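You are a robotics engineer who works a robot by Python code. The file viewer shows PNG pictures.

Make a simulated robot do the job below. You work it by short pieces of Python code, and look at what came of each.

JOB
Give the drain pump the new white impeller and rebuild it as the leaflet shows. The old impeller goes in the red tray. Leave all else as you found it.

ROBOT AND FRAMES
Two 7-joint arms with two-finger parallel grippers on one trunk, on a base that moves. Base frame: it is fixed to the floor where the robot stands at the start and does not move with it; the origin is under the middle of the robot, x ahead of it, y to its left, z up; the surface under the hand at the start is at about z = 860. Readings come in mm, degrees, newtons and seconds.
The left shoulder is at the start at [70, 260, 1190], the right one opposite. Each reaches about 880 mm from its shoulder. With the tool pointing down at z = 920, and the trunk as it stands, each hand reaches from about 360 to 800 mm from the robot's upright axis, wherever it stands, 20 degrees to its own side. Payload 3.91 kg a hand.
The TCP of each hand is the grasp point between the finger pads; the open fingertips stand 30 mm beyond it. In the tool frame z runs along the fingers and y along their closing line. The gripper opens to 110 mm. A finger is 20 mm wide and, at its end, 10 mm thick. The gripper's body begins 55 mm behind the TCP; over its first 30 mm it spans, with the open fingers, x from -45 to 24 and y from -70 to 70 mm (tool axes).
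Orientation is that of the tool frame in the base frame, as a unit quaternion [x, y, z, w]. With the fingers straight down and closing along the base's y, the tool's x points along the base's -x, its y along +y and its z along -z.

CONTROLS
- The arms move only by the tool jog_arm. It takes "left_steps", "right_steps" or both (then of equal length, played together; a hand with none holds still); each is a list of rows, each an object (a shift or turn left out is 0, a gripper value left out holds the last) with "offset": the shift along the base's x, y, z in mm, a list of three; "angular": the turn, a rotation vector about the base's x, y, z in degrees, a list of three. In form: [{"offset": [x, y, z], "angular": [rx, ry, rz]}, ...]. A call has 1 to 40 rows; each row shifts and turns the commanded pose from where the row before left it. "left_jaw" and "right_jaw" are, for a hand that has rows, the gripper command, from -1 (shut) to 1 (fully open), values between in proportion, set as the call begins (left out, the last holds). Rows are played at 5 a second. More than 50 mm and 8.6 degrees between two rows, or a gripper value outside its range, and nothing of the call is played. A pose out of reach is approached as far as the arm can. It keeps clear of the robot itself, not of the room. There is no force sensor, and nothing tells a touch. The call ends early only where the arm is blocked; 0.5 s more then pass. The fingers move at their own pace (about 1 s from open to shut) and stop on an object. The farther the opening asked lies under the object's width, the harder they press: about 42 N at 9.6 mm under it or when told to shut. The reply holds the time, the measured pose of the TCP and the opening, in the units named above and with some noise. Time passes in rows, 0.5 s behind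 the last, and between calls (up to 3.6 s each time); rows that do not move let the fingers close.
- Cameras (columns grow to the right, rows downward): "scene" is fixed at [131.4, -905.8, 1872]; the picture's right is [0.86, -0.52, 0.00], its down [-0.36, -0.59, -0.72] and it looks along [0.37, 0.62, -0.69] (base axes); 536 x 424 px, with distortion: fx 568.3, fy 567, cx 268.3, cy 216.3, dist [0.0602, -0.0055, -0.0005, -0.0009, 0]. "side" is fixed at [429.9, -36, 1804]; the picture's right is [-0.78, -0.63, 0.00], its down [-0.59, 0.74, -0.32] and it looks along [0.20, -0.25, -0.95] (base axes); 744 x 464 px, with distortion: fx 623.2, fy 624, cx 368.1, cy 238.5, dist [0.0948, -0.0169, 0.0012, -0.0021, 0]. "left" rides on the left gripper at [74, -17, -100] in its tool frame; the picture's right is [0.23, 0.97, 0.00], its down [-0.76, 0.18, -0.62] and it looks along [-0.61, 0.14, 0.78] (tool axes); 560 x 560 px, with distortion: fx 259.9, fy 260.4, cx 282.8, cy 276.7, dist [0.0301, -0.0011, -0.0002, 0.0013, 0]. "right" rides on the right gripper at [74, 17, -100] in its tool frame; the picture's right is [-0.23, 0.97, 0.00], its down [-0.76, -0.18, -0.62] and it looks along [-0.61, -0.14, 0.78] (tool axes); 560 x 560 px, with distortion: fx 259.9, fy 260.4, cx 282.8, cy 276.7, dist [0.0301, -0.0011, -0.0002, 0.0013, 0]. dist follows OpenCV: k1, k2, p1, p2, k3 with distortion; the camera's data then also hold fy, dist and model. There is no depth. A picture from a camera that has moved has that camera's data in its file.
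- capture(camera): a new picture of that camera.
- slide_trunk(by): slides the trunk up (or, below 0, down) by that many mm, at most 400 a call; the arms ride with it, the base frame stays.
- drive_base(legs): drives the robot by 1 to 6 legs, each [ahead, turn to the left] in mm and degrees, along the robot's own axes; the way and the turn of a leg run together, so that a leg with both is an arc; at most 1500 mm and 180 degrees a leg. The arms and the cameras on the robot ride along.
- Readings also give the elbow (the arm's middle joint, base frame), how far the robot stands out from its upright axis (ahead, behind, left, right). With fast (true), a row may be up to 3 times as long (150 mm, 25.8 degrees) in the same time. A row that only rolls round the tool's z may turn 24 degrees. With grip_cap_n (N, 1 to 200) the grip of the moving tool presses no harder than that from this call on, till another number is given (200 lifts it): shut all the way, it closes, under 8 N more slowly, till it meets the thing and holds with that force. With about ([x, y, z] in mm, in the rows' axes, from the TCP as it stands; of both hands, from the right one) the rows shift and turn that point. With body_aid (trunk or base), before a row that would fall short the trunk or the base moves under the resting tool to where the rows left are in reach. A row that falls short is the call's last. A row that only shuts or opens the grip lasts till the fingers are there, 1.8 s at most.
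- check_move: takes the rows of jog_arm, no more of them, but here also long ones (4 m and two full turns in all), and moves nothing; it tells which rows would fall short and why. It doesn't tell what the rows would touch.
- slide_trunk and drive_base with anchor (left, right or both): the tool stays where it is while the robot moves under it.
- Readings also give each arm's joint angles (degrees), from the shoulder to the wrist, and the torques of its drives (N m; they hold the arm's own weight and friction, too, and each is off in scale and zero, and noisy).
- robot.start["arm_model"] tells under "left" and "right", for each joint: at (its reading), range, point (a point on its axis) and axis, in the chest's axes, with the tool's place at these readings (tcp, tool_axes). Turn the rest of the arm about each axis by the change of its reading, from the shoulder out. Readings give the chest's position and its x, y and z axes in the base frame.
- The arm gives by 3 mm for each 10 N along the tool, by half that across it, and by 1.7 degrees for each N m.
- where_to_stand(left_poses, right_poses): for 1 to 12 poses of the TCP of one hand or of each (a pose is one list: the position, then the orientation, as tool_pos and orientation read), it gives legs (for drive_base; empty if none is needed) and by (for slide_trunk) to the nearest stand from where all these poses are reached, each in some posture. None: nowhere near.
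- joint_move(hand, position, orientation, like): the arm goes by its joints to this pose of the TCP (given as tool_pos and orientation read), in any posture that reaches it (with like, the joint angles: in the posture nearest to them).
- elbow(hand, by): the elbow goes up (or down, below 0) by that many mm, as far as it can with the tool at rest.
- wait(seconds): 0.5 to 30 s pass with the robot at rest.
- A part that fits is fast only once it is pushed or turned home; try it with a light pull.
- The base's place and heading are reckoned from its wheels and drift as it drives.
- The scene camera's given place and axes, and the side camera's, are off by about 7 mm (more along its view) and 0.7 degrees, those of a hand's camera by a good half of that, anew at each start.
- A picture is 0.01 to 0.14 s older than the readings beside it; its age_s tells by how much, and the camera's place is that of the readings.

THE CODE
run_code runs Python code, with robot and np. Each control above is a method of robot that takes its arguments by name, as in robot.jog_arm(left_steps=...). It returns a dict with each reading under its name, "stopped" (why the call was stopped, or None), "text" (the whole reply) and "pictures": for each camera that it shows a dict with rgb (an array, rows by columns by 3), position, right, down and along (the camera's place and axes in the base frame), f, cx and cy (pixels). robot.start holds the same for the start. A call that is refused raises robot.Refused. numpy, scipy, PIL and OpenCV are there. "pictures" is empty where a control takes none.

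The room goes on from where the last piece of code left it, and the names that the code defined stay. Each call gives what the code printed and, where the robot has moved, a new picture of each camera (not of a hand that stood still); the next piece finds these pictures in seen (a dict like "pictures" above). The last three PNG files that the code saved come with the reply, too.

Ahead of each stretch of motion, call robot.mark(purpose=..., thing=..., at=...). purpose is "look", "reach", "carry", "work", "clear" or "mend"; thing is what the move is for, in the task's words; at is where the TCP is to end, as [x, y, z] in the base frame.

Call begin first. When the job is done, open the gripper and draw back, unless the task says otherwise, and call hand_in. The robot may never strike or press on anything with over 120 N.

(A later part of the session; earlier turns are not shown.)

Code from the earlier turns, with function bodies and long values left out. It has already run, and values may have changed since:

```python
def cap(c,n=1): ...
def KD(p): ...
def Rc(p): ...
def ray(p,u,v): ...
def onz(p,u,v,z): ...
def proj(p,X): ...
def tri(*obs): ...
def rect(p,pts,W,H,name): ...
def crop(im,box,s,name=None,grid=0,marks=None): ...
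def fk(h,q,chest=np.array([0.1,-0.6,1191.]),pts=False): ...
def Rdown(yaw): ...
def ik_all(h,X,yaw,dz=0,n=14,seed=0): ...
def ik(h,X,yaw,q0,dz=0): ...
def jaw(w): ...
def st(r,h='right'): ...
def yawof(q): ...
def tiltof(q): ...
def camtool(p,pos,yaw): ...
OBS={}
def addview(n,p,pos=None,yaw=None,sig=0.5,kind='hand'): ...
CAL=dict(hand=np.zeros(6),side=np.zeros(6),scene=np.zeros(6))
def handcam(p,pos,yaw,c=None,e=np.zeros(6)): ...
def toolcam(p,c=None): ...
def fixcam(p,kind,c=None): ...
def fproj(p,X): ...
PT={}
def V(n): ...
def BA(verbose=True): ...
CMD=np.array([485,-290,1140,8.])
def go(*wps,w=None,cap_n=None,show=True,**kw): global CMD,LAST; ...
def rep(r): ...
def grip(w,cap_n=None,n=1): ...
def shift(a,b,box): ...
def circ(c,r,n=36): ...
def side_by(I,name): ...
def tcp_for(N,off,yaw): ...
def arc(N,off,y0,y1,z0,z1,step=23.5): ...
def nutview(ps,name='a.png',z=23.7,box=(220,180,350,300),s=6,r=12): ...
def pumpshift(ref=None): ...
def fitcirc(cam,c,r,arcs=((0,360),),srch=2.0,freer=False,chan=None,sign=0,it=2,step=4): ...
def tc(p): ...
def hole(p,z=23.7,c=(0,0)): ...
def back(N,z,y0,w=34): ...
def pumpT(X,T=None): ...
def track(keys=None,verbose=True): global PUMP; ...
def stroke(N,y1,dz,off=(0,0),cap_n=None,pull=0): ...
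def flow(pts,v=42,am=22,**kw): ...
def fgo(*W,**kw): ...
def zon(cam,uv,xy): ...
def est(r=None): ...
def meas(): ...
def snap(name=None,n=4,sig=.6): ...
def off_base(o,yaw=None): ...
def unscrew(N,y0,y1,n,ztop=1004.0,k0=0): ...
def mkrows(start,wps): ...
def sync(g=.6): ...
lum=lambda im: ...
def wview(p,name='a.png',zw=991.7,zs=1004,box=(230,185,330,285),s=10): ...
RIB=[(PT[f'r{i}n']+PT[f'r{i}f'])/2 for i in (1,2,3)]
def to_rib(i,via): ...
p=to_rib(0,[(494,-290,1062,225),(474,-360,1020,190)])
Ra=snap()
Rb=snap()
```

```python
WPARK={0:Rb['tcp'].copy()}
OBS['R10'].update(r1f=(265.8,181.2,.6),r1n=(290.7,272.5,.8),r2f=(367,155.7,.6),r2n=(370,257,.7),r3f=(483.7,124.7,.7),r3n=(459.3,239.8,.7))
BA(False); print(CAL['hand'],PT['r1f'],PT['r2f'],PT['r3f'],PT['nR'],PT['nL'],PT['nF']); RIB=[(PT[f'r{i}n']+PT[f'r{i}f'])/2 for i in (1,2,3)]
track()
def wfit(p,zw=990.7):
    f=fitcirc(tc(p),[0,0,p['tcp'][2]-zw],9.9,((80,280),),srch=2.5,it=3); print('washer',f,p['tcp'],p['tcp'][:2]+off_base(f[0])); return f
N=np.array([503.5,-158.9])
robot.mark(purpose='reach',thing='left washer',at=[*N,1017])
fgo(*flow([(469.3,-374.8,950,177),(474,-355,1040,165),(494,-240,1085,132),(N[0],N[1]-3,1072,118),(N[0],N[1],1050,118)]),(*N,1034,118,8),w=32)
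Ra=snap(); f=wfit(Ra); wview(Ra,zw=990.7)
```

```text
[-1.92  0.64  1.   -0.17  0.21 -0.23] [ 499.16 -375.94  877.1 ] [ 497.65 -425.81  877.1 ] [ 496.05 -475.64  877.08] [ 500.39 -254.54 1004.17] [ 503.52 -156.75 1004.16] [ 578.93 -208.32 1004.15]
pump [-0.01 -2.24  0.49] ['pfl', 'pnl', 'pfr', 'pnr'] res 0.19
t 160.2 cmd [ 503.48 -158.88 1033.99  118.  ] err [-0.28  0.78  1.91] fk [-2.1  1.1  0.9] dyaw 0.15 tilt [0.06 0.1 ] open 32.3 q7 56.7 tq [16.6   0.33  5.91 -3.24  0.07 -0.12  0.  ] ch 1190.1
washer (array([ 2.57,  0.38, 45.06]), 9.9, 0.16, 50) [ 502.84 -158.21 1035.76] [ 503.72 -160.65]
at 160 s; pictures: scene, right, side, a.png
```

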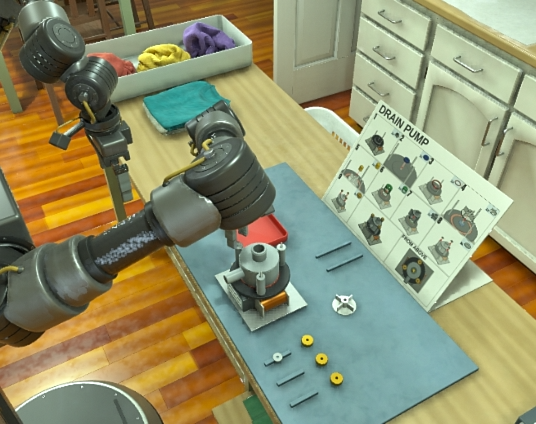

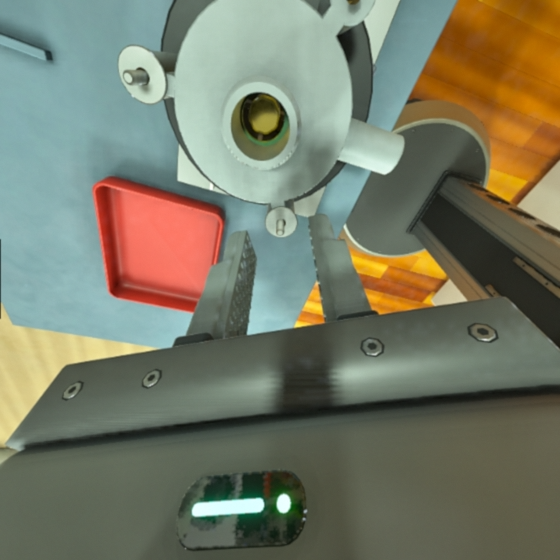

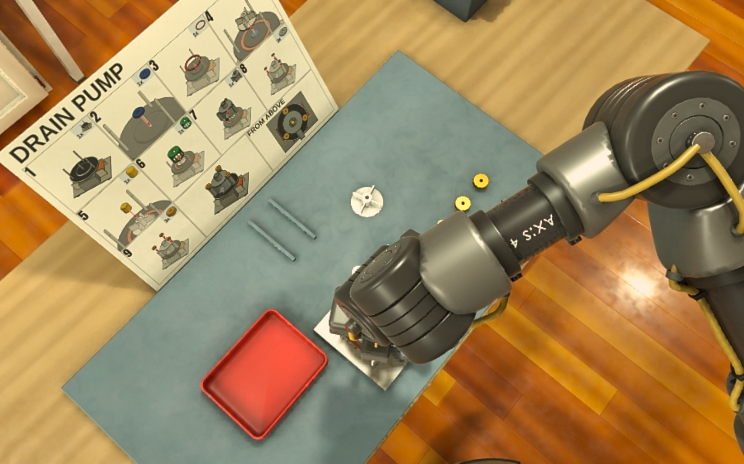

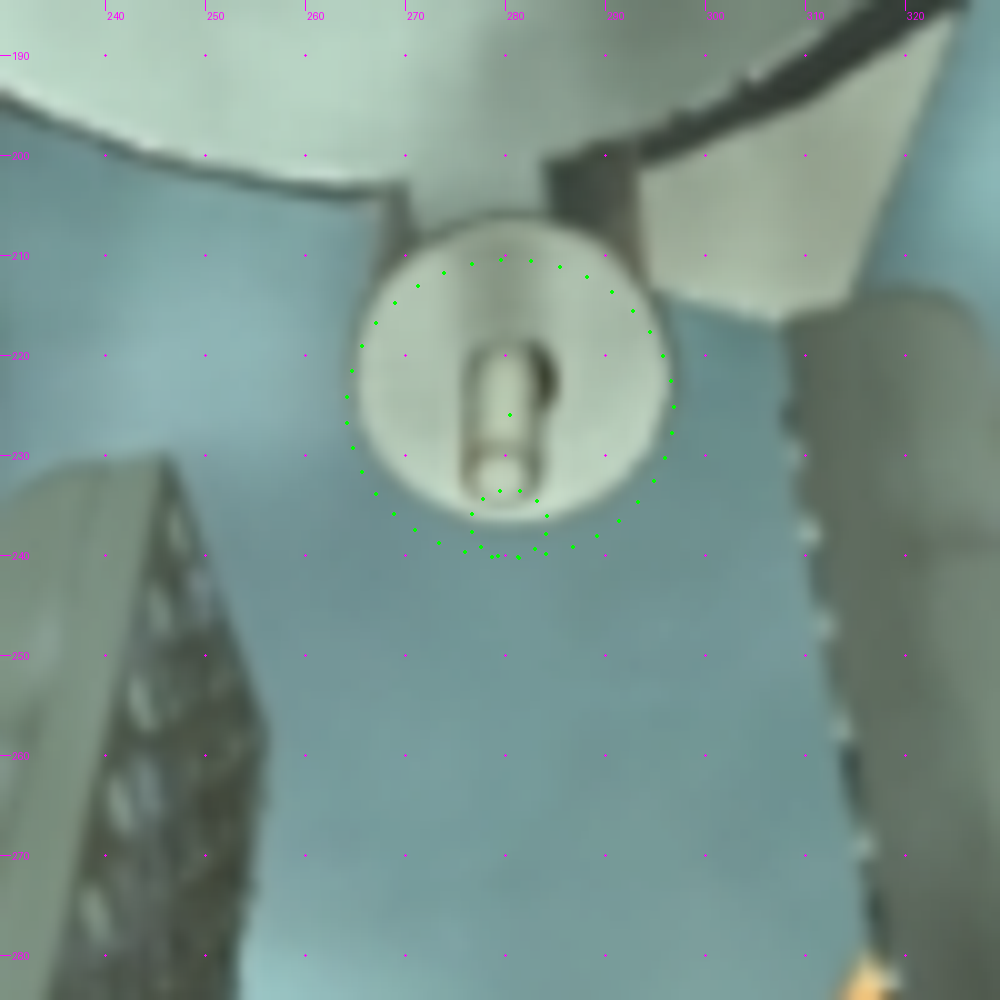

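```python
R11=Ra; addview('R11',cap('right',6),Ra['tcp'],Ra['yaw'],.6)
xy=CMD[:2]+off_base([1.5,.3])
go((*xy,1024,118,10),(*xy,1015.6,118,9))
Ra=snap(); f=wfit(Ra,990.3); wview(Ra,zw=990.3)
```

```text
t 161.3 cmd [ 503.88 -160.38 1015.59  118.  ] err [-0.68  0.08 -0.29] fk [-2.4  0.2  0.7] dyaw 0.15 tilt [0.12 0.2 ] open 32.3 q7 57.0 tq [17.25  0.2   5.99 -2.29  0.03 -0.15 -0.04] ch 1190.1
washer (array([ 1.13, -0.01, 26.01]), 9.9, 0.23, 50) [ 502.76 -159.83 1016.31] [ 503.3  -160.82]
at 161 s; pictures: scene, right, side, a.png
```

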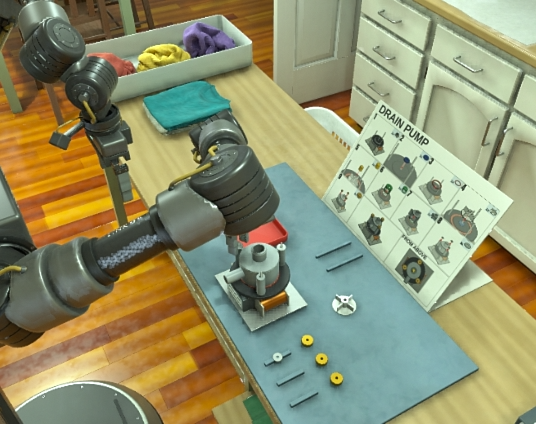

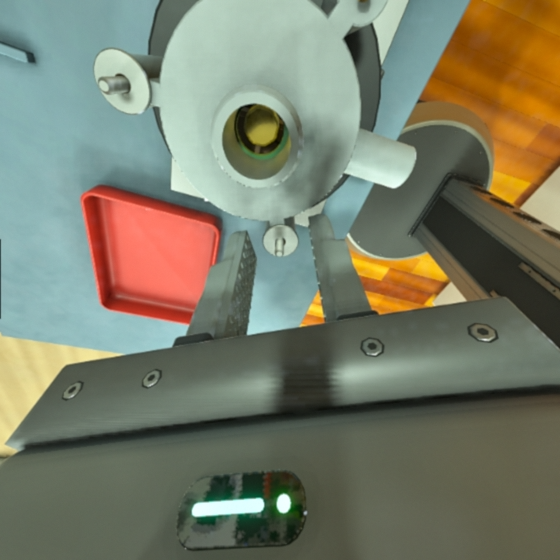

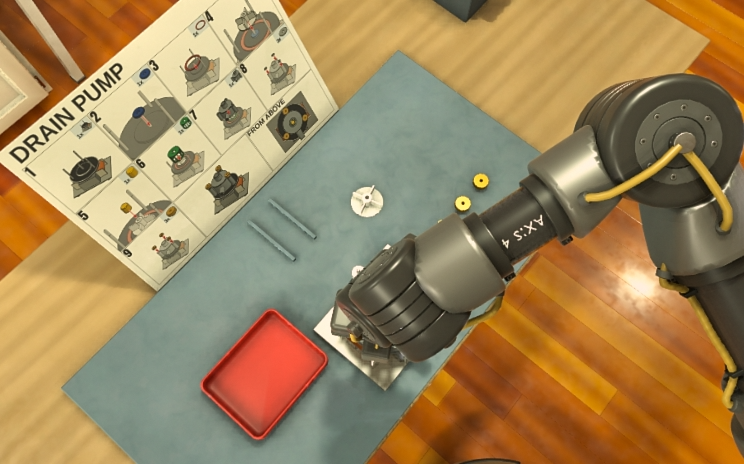

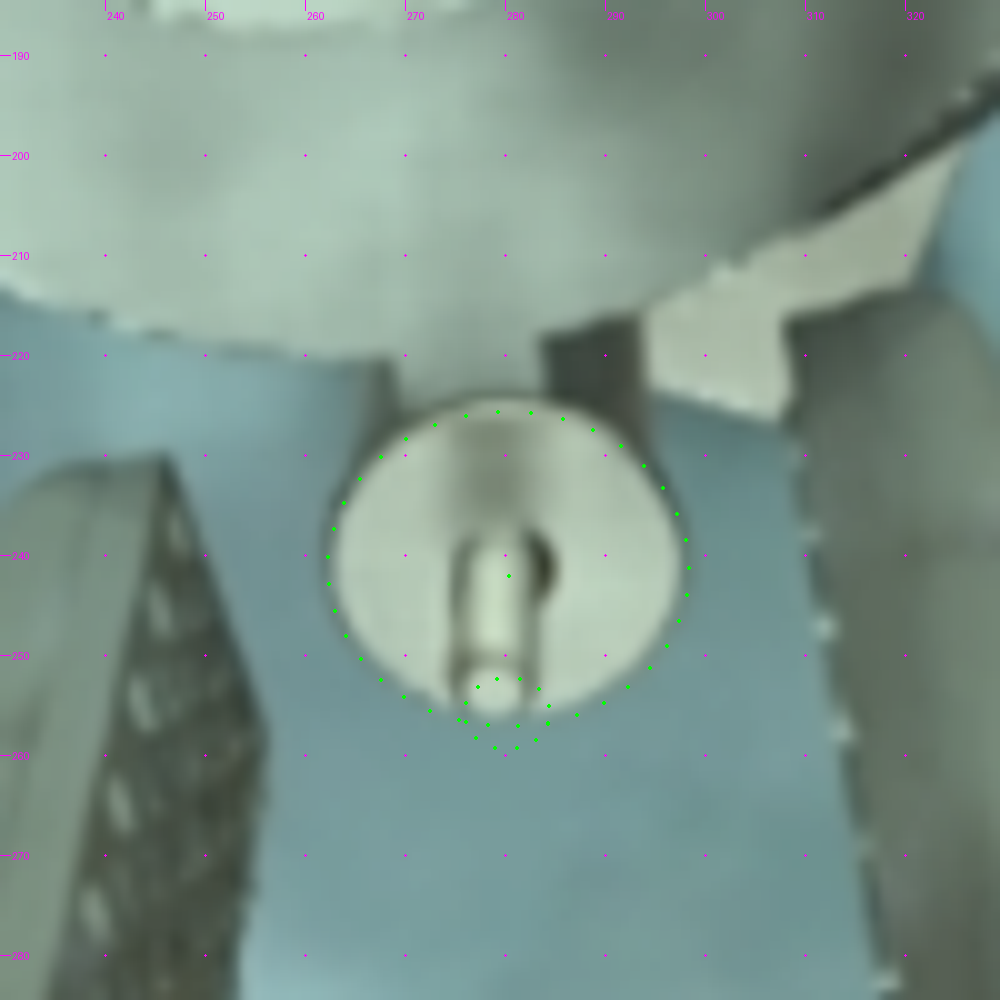

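```python
def to_rib(i,via):
    r=RIB[i]
    fgo(*flow(via+[(r[0],r[1],965,177.5),(r[0],r[1],926,177.5)]),(r[0],r[1],912,177.5,7))
    p=snap(); print(p['tcp'])
    r0,r1=PT[f'r{i+1}n'],PT[f'r{i+1}f']; L=np.array([r0+(r1-r0)*t for t in np.linspace(0,1,12)])
    crop(p,(220,170,340,310),8,'a.png',10,marks=np.r_[fproj(p,L+[0,3.5,0]),fproj(p,L-[0,3.5,0]),fproj(tc(p),circ([0,0,26.3],10))])
    return p
def lift_washer():
    r=grip(0,cap_n=10); assert 17<r['right_opening']<21
    a=snap(n=2)
    r=go((*CMD[:2],CMD[2]+4,CMD[3],4),(*CMD[:2],1036,CMD[3],8),(*CMD[:2],1050,CMD[3],15)); b=snap(n=2)
    side_by([crop(q,(200,150,360,290),5,None,10) for q in (a,b)],'b.png')
    assert 17<r['right_opening']<21
robot.mark(purpose='carry',thing='left washer, to the second rib',at=[*RIB[1][:2],905])
lift_washer()
p=to_rib(1,[(499,-200,1072,126),(480,-320,1062,155),(469,-412,1015,174)])
```

```text
t 163.1 cmd [ 503.88 -160.38 1015.59  118.  ] err [-0.98  0.58  0.71] fk [-2.   0.8  1.1] dyaw 0.15 tilt [0.12 0.2 ] open 18.0 q7 57.1 tq [17.26 -0.54  5.77 -1.95 -0.14  0.21 -0.02] ch 1190.1
t 164.5 cmd [ 503.88 -160.38 1049.99  118.  ] err [ 1.12 -1.52  1.11] fk [-0.2  0.1  0.2] dyaw 0.15 tilt [0.12 0.2 ] open 18.0 q7 55.5 tq [16.77 -0.89  5.8  -3.64 -0.02 -0.14  0.04] ch 1190.1
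t 167.4 cmd [ 468.28 -424.58  911.99  177.5 ] err [-0.48 -1.92 -1.29] fk [-0.2 -1.1 -1.7] dyaw 0.09 tilt [-0.23  0.  ] open 18.0 q7 -37.6 tq [14.71 -3.97  6.34 -0.46  0.08 -0.18  0.07] ch 1191.9
[ 468.18 -425.8   909.9 ]
at 167 s; pictures: scene, right, side, b.png, a.png
```

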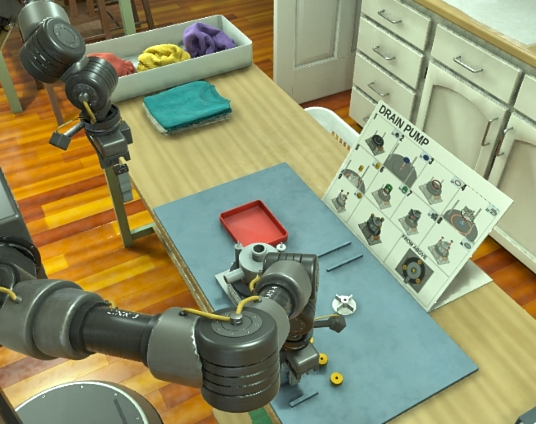

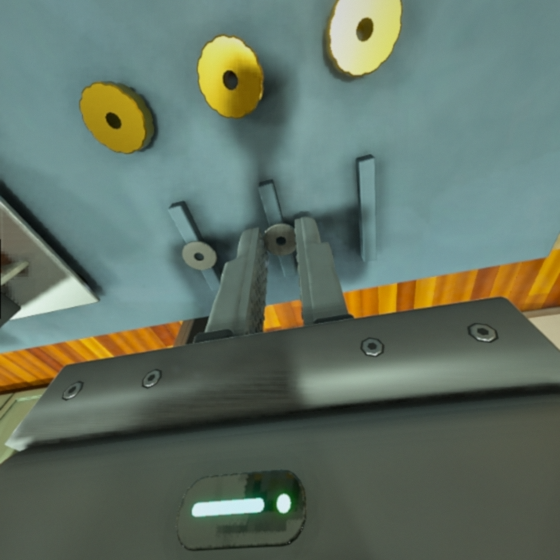

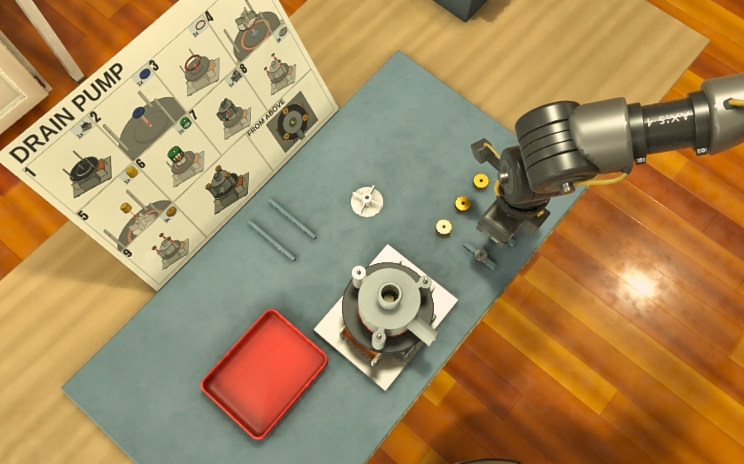

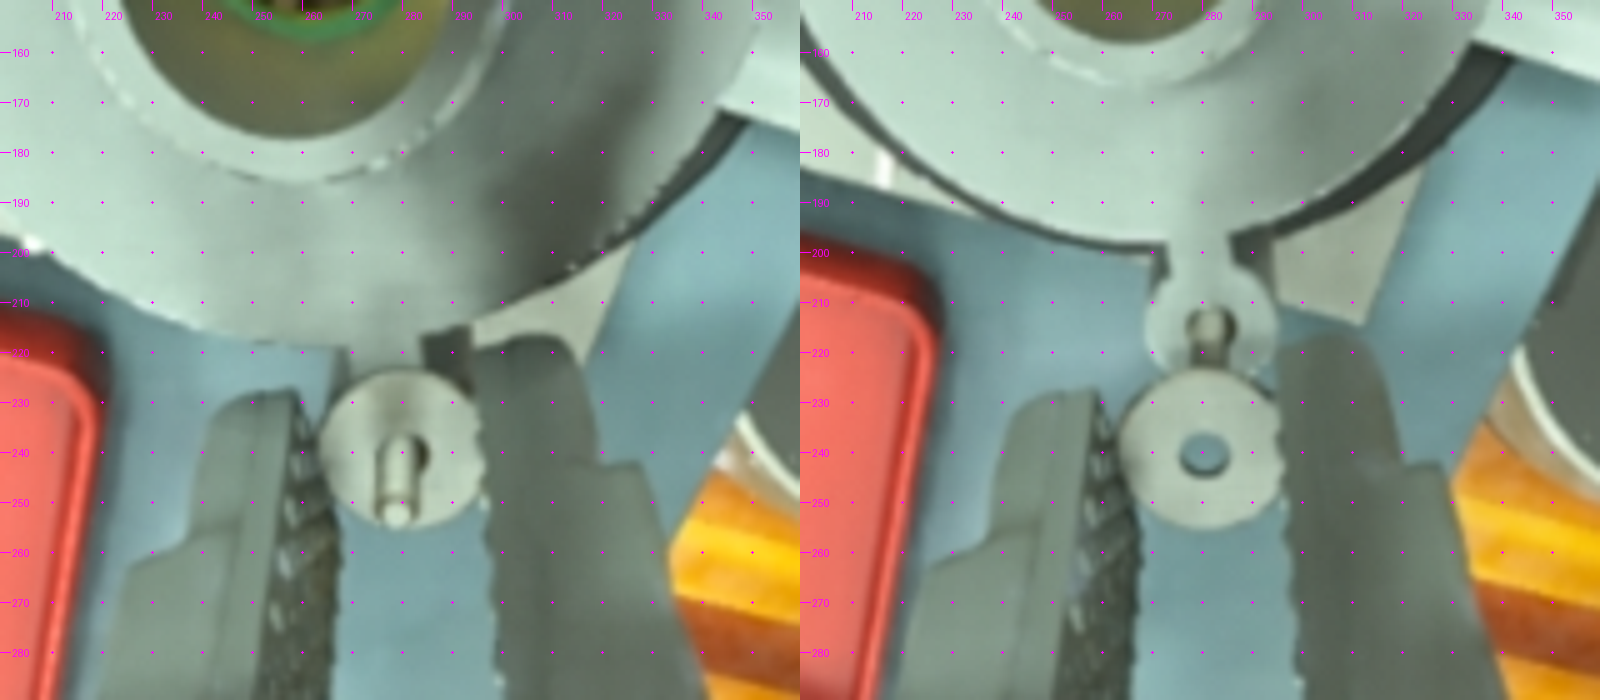

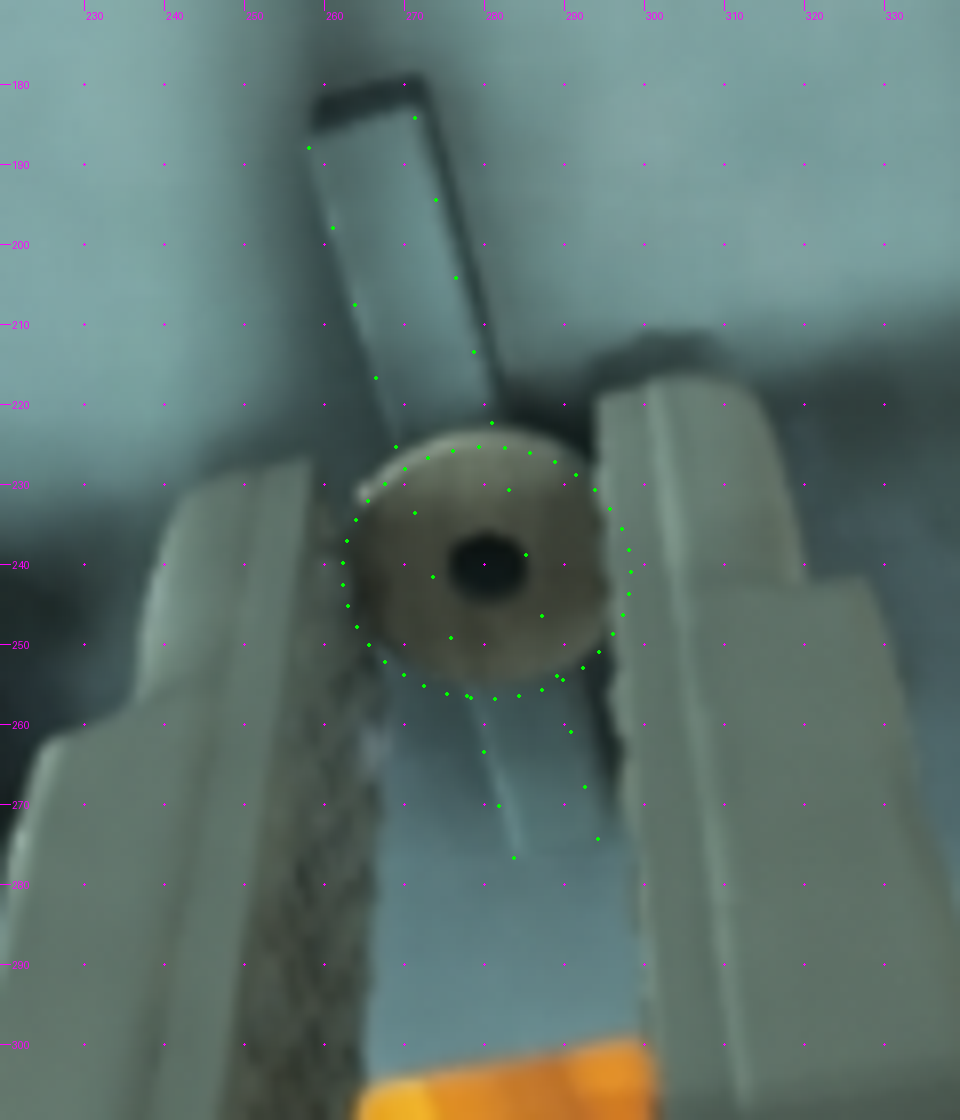

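```python
go((CMD[0],CMD[1]+.7,906.3,177.5,4)); Ra=snap(n=2)
robot.mark(purpose='clear',thing='left washer',at=[468,-425,945])
grip(32); Rb=snap(n=2); print(Ra['tcp'],Rb['tcp']); WPARK[1]=Rb['tcp'].copy()
side_by([crop(q,(230,185,330,285),8,None,10,marks=fproj(tc(q),circ([0,0,26.3],10))) for q in (Ra,Rb)],'b.png')
track(); N=np.array([579.3,-209.8])
robot.mark(purpose='reach',thing='far washer',at=[*N,1016])
fgo(*flow([(CMD[0],CMD[1],950,177.5),(485,-400,1035,178),(555,-270,1082,178),(N[0]-1,N[1]-3,1072,178),(N[0],N[1],1050,178)]),(*N,1034,178,8),w=32)
Ra=snap(); f=wfit(Ra,990.3); wview(Ra,zw=990.3)
```

```text
t 168.2 cmd [ 468.28 -423.88  906.29  177.5 ] err [ 0.62 -0.72 -0.39] fk [-0.5 -0.7 -0.3] dyaw 0.09 tilt [-0.12 -0.11] open 18.0 q7 -37.6 tq [13.01 -4.52  5.82 -1.01  0.35 -0.04 -0.01] ch 1192.0
t 168.7 cmd [ 468.28 -423.88  906.29  177.5 ] err [ 1.42 -1.12 -1.99] fk [ 0.6 -1.1 -0.3] dyaw 0.09 tilt [-0.12 -0.11] open 32.1 q7 -37.6 tq [13.99 -3.67  6.23 -0.73  0.01 -0.09  0.02] ch 1192.7
[ 468.64 -424.35  906.02] [ 469.14 -424.5   904.91]
pump [ 0.03 -2.18  0.52] ['pfl', 'pnl', 'pfr', 'pnr'] res 0.18
t 171.8 cmd [ 579.28 -209.78 1033.99  178.  ] err [-0.98 -0.22 -0.09] fk [-1.6 -0.  -0.3] dyaw 0.17 tilt [0.   0.11] open 32.1 q7 -21.8 tq [19.1   0.18  5.78 -3.52  0.02 -0.12  0.02] ch 1190.8
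washer (array([ 1.06,  1.13, 43.39]), 9.9, 0.19, 50) [ 578.33 -209.68 1033.69] [ 579.35 -210.84]
at 172 s; pictures: scene, right, side, b.png, a.png
```

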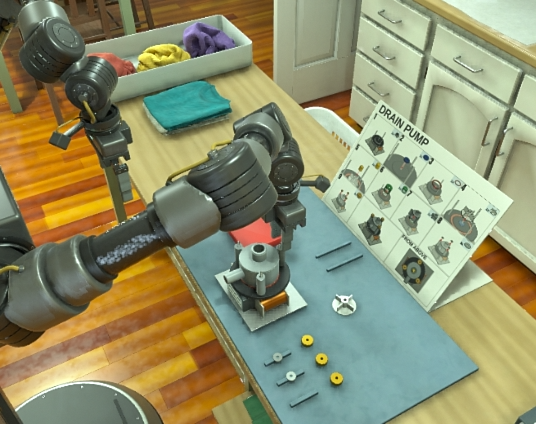

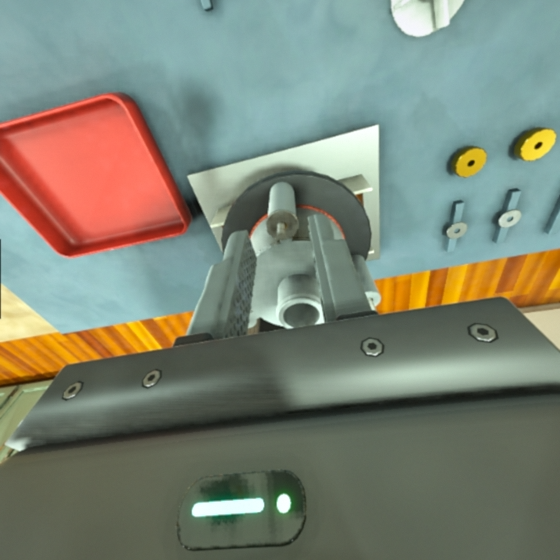

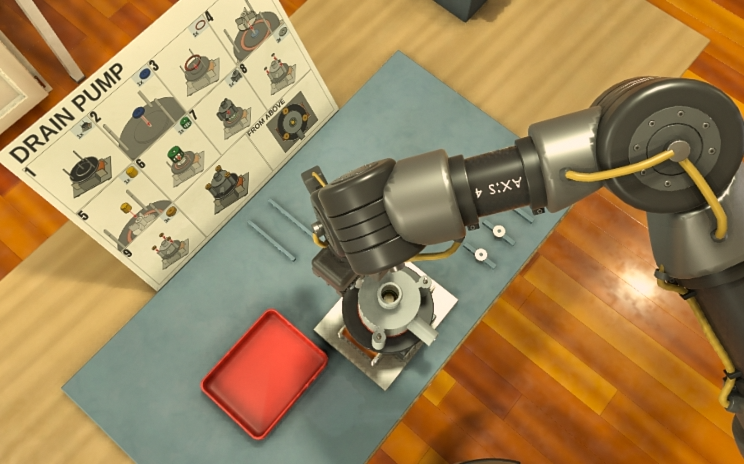

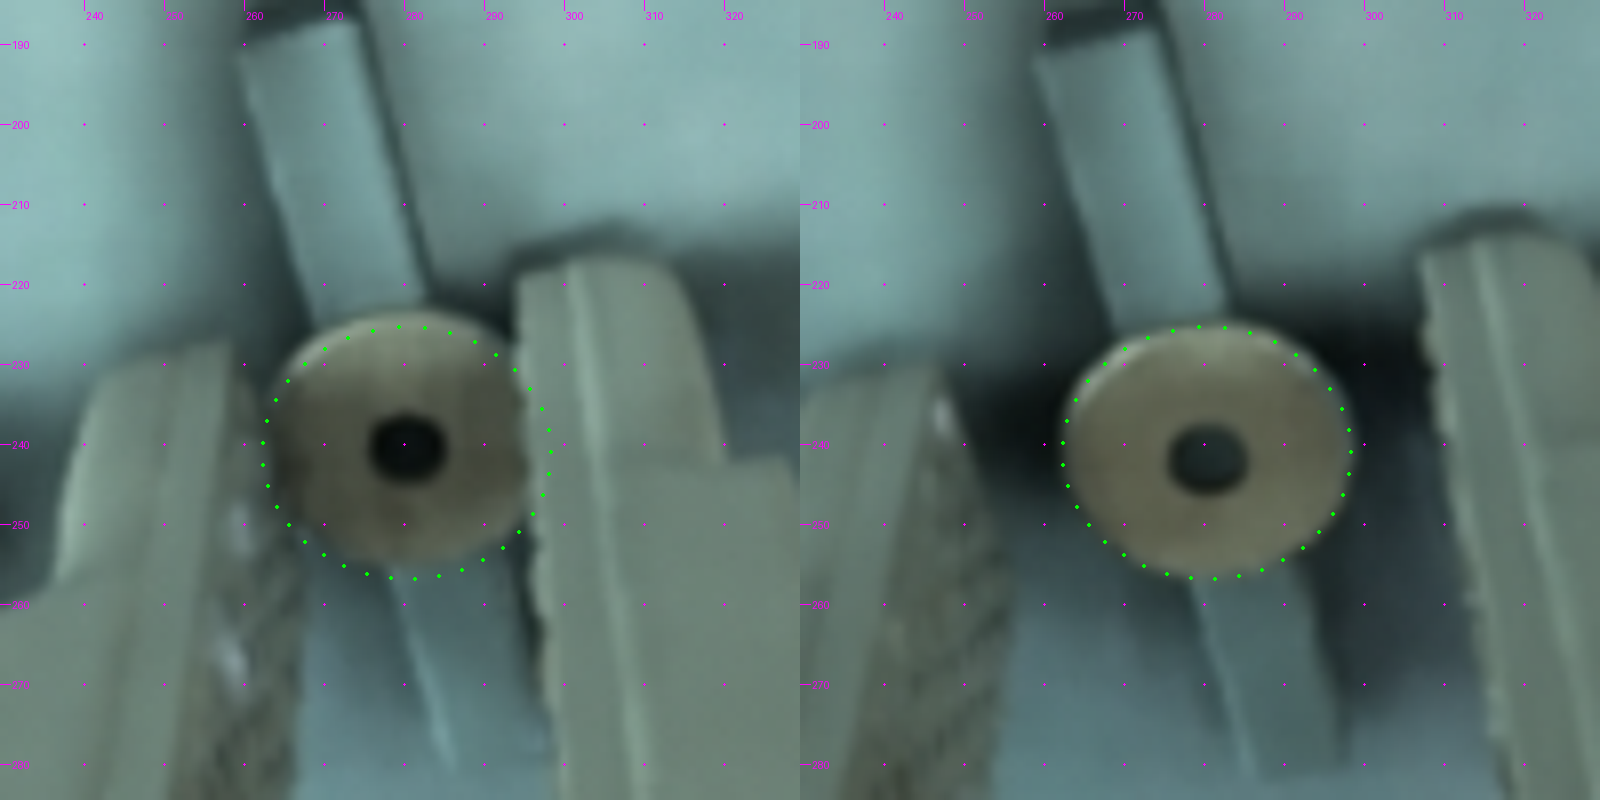

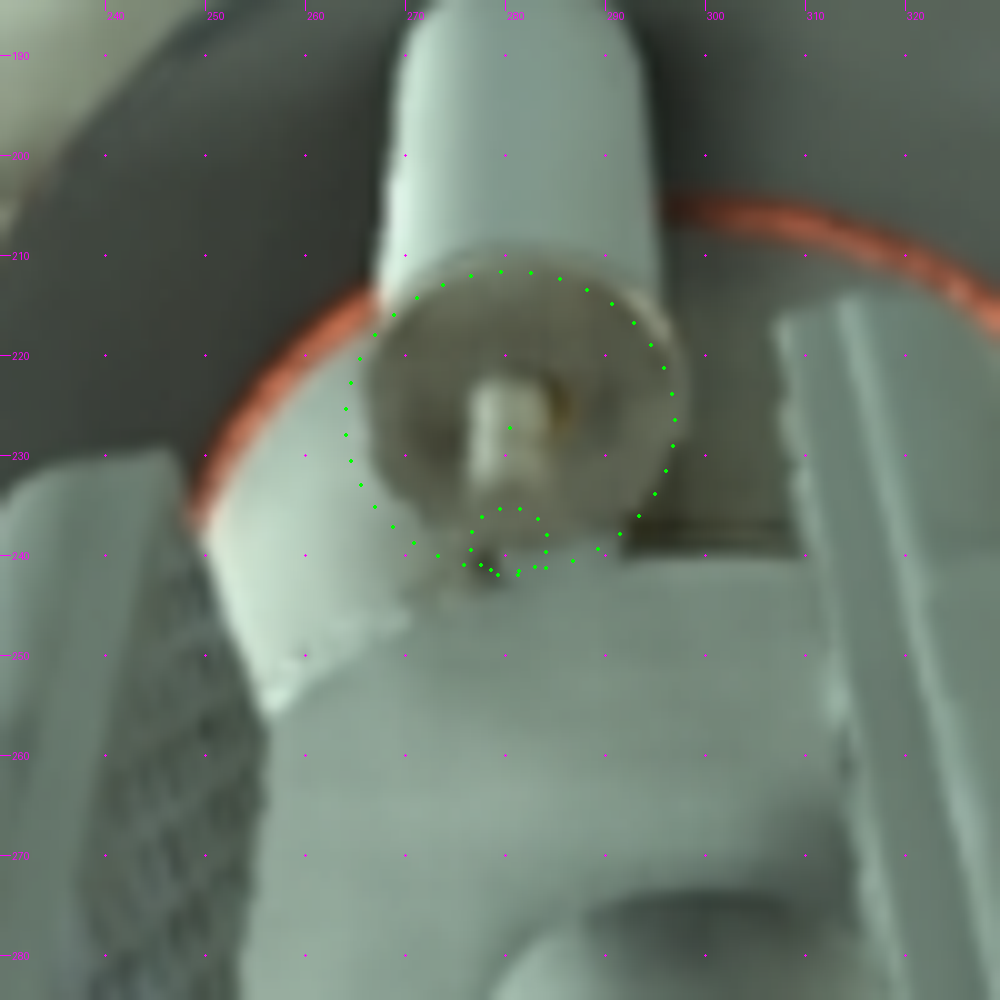

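```python
R12=Ra; addview('R12',cap('right',6),Ra['tcp'],Ra['yaw'],.6)
xy=CMD[:2]+off_base([.8,.7])
go((*xy,1024,178,10),(*xy,1016.3,178,9))
Ra=snap(); f=wfit(Ra,990.3); wview(Ra,'c.png',zw=990.3)
assert abs(f[0][1])<.8 and abs(f[0][0])<1.6 and abs(Ra['tcp'][2]-1016.3)<1.2
robot.mark(purpose='carry',thing='far washer, to the third rib',at=[*RIB[2][:2],905])
lift_washer()
p=to_rib(2,[(568,-245,1072,178),(505,-380,1060,177.5),(469,-464,1012,177.5)])
```

```text
t 172.8 cmd [ 580.08 -210.48 1016.29  178.  ] err [-1.28 -2.22  0.11] fk [-2.5 -1.1 -0.6] dyaw 0.17 tilt [0.   0.11] open 32.1 q7 -21.4 tq [18.49  0.05  5.23 -2.66  0.11 -0.22 -0.03] ch 1190.8
washer (array([ 0.77, -1.17, 25.47]), 9.9, 0.11, 50) [ 578.55 -212.02 1015.77] [ 579.37 -210.89]
Traceback (most recent call last):
  File "code51", line 6, in <module>
    assert abs(f[0][1])<.8 and abs(f[0][0])<1.6 and abs(Ra['tcp'][2]-1016.3)<1.2
           ^^^^^^^^^^^^^^^^^^^^^^^^^^^^^^^^^^^^^^^^^^^^^^^^^^^^^^^^^^^^^^^^^^^^^
AssertionError
at 173 s; pictures: scene, right, side, c.png
```

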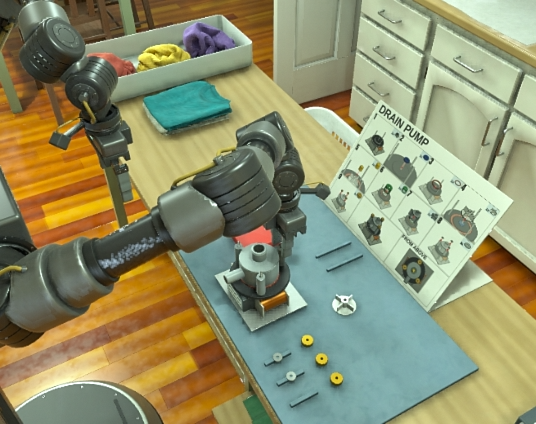

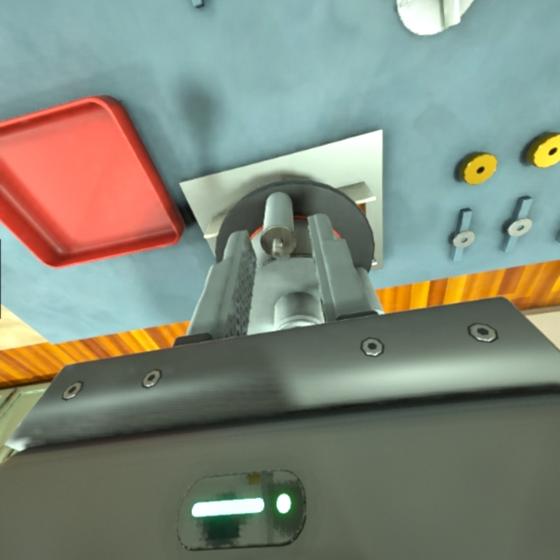

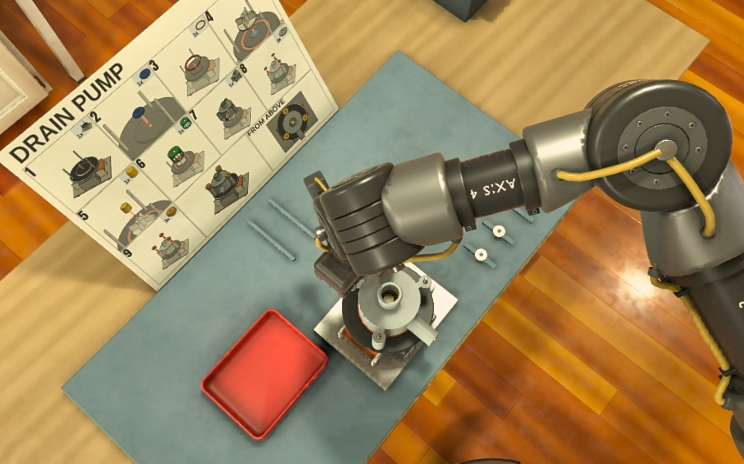

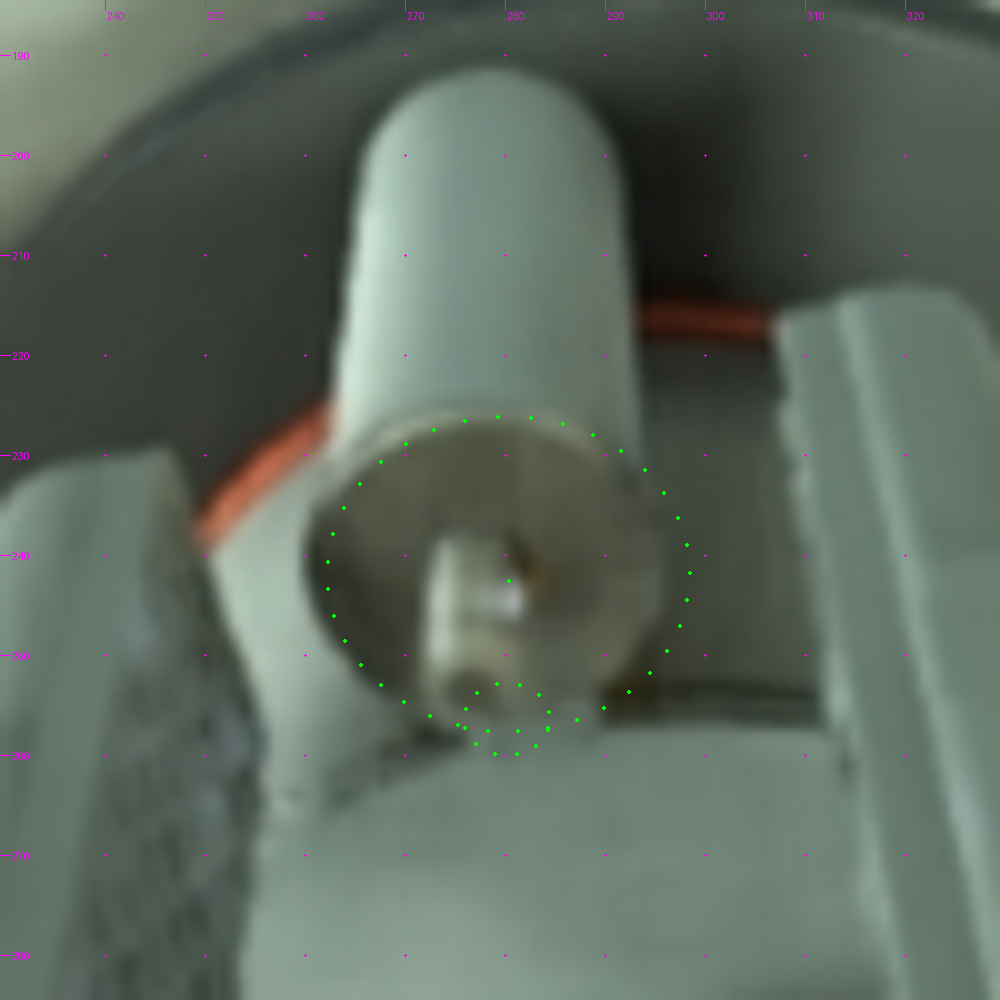

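```python
go((CMD[0],CMD[1]+.8,CMD[2],178),w=26)
Ra=snap(); f=wfit(Ra,990.3); wview(Ra,'c.png',zw=990.3)
assert abs(f[0][1])<.8 and abs(f[0][0])<1.6 and abs(Ra['tcp'][2]-1016.3)<1.3
robot.mark(purpose='carry',thing='far washer, to the third rib',at=[*RIB[2][:2],905])
lift_washer()
p=to_rib(2,[(568,-245,1072,178),(505,-380,1060,177.5),(469,-464,1012,177.5)])
```

```text
t 173.9 cmd [ 580.08 -209.68 1016.29  178.  ] err [-1.28 -1.52  0.21] fk [-2.  -1.3 -0.4] dyaw 0.17 tilt [0.   0.11] open 26.1 q7 -21.4 tq [18.06 -0.33  6.11 -3.39  0.08 -0.11  0.  ] ch 1190.8
washer (array([ 0.98, -0.3 , 25.8 ]), 9.9, 0.21, 50) [ 578.84 -211.29 1016.1 ] [ 579.83 -211.02]
t 174.8 cmd [ 580.08 -209.68 1016.29  178.  ] err [-0.98 -1.42 -0.09] fk [-1.5 -1.4  0. ] dyaw 0.17 tilt [-0.11  0.23] open 19.3 q7 -21.5 tq [18.82 -0.81  5.59 -3.33 -0.09 -0.22  0.07] ch 1190.8
t 176.4 cmd [ 580.08 -209.68 1049.99  178.  ] err [ 0.32 -1.72  0.61] fk [-0.5 -0.8  1.2] dyaw 0.17 tilt [-0.11  0.23] open 19.2 q7 -23.2 tq [18.4  -0.75  5.46 -3.93 -0.09 -0.11  0.02] ch 1190.8
t 179.5 cmd [ 466.78 -474.48  911.99  177.5 ] err [-0.18 -0.72 -1.29] fk [-2.1 -0.4 -0.5] dyaw 0.21 tilt [ 0. -0.] open 19.2 q7 -47.2 tq [13.21 -4.72  7.24 -0.47 -0.09 -0.12  0.05] ch 1191.8
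[ 466.01 -475.62  910.99]
at 179 s; pictures: scene, right, side, c.png, b.png, a.png
```

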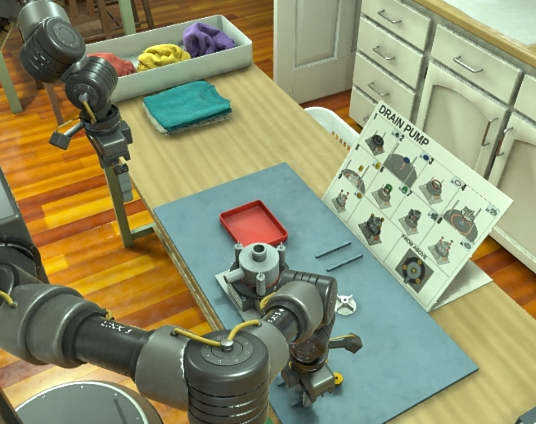

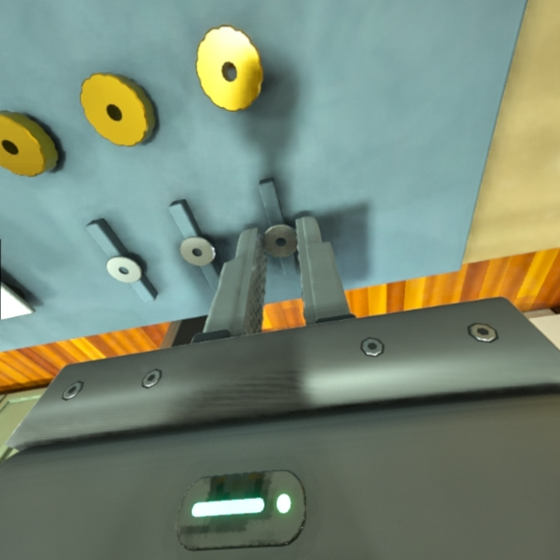

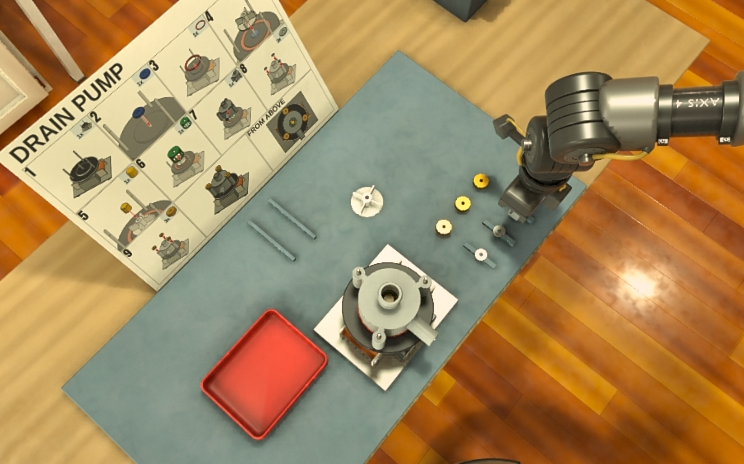

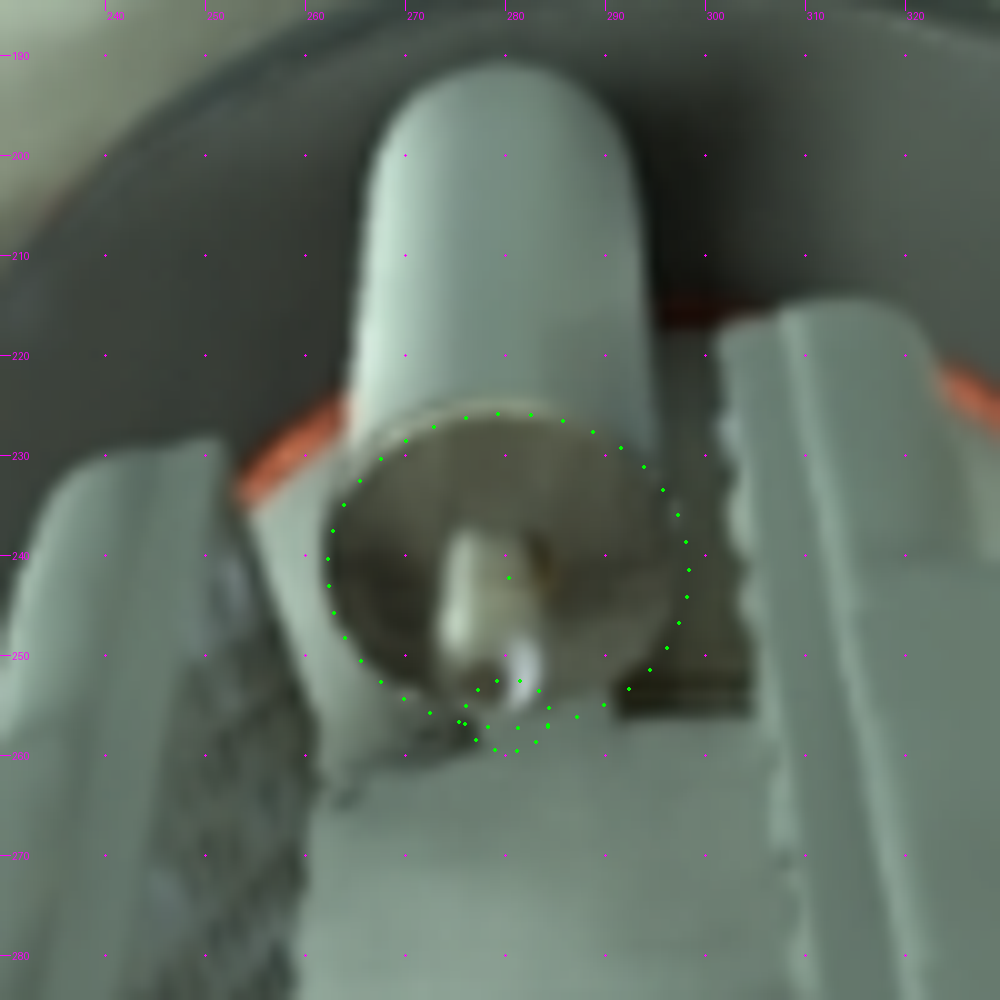

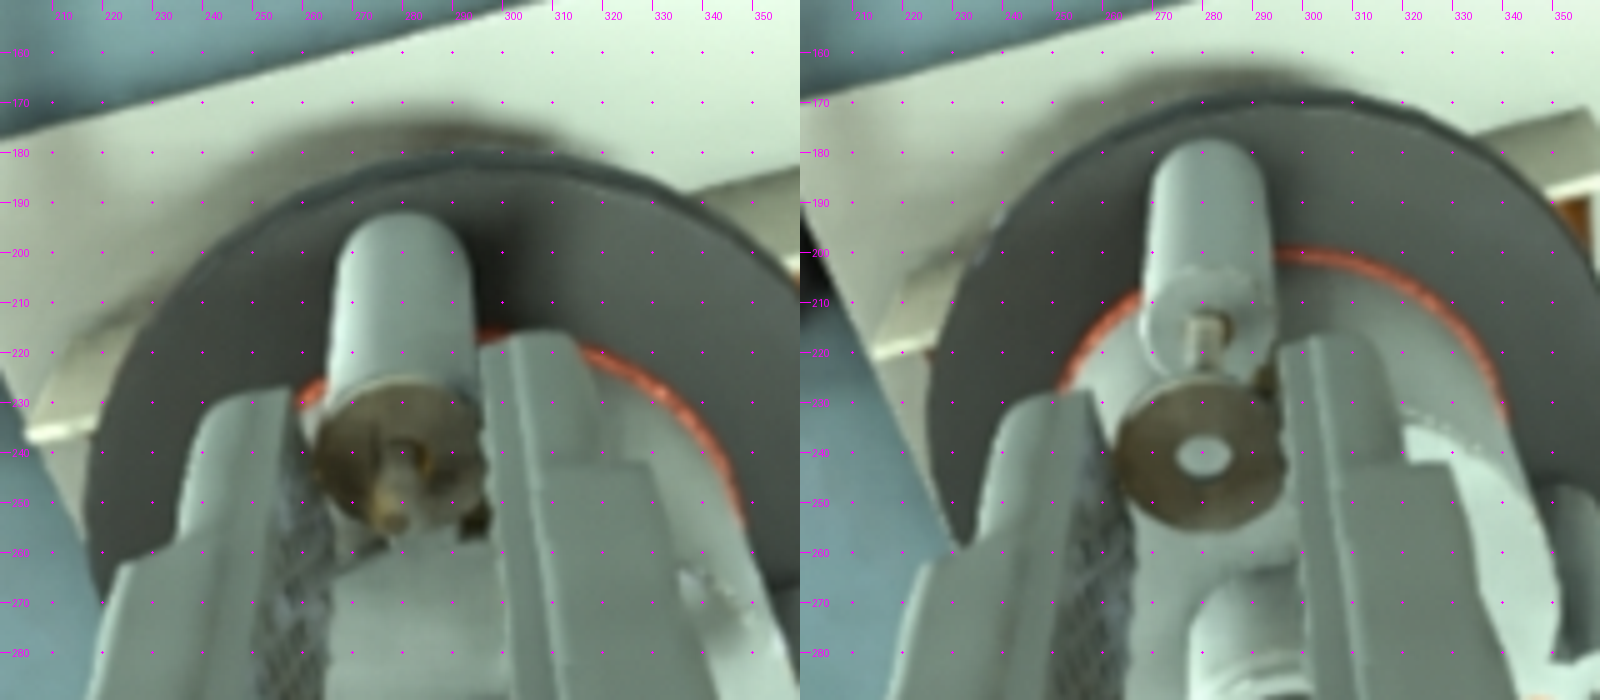

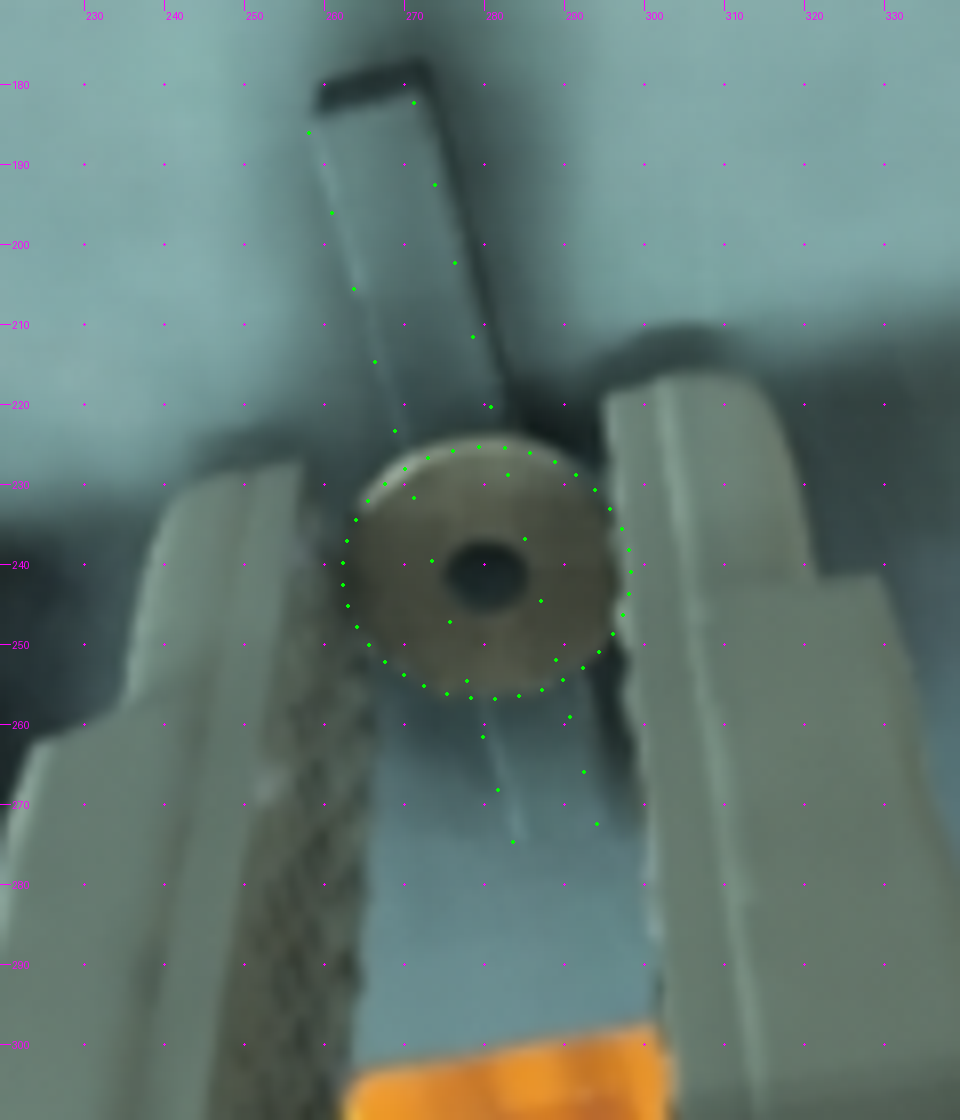

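```python
go((CMD[0],CMD[1]+.4,906.0,177.5,4)); Ra=snap(n=2)
robot.mark(purpose='clear',thing='far washer',at=[466,-475,945])
grip(32); Rb=snap(n=2); print(Ra['tcp'],Rb['tcp']); WPARK[2]=Rb['tcp'].copy()
side_by([crop(q,(230,185,330,285),8,None,10,marks=fproj(tc(q),circ([0,0,26.3],10))) for q in (Ra,Rb)],'b.png')
track(); S4=cap('side',6); crop(S4,(330,250,450,360),9,'a.png',10)
for nm in ('R7','R8','R9','R11'):
    c=V(nm); print(nm,[fitcirc(c,[526,-208.3,z],11.2,freer=True,srch=2,it=3,chan=lum,sign=1)[:3] for z in (1011,1014)])
```

```text
t 180.3 cmd [ 466.78 -474.08  905.99  177.5 ] err [-2.38 -1.32  0.91] fk [-1.6 -1.2  0.6] dyaw 0.09 tilt [-0.11  0.  ] open 19.2 q7 -47.4 tq [13.65 -4.72  6.62 -0.95  0.05 -0.08  0.01] ch 1191.7
t 181.1 cmd [ 466.78 -474.08  905.99  177.5 ] err [-2.18 -1.52  0.71] fk [-1.6 -0.7  0. ] dyaw 0.09 tilt [-0.11  0.  ] open 32.3 q7 -47.4 tq [13.56 -5.28  6.31 -0.71 -0.02 -0.04 -0.05] ch 1191.7
[ 465.6  -474.91  906.52] [ 465.72 -474.86  906.2 ]
pump [ 0.04 -2.19  0.51] ['pfl', 'pnl', 'pfr', 'pnr'] res 0.15
R7 [(array([ 527.34, -209.53, 1011.  ]), 12.39, 0.05), (array([ 526.96, -208.94, 1014.  ]), 12.11, 0.05)]
R8 [(array([ 527.82, -209.66, 1011.  ]), 12.29, 0.04), (array([ 527.43, -208.8 , 1014.  ]), 11.98, 0.04)]
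R9 [(array([ 524.46, -208.57, 1011.  ]), 12.27, 0.03), (array([ 525.18, -208.47, 1014.  ]), 11.97, 0.03)]
R11 [(array([ 525.16, -208.99, 1011.  ]), 12.24, 0.03), (array([ 525.07, -209.5 , 1014.  ]), 11.94, 0.02)]
at 181 s; pictures: scene, right, side, b.png, a.png
```

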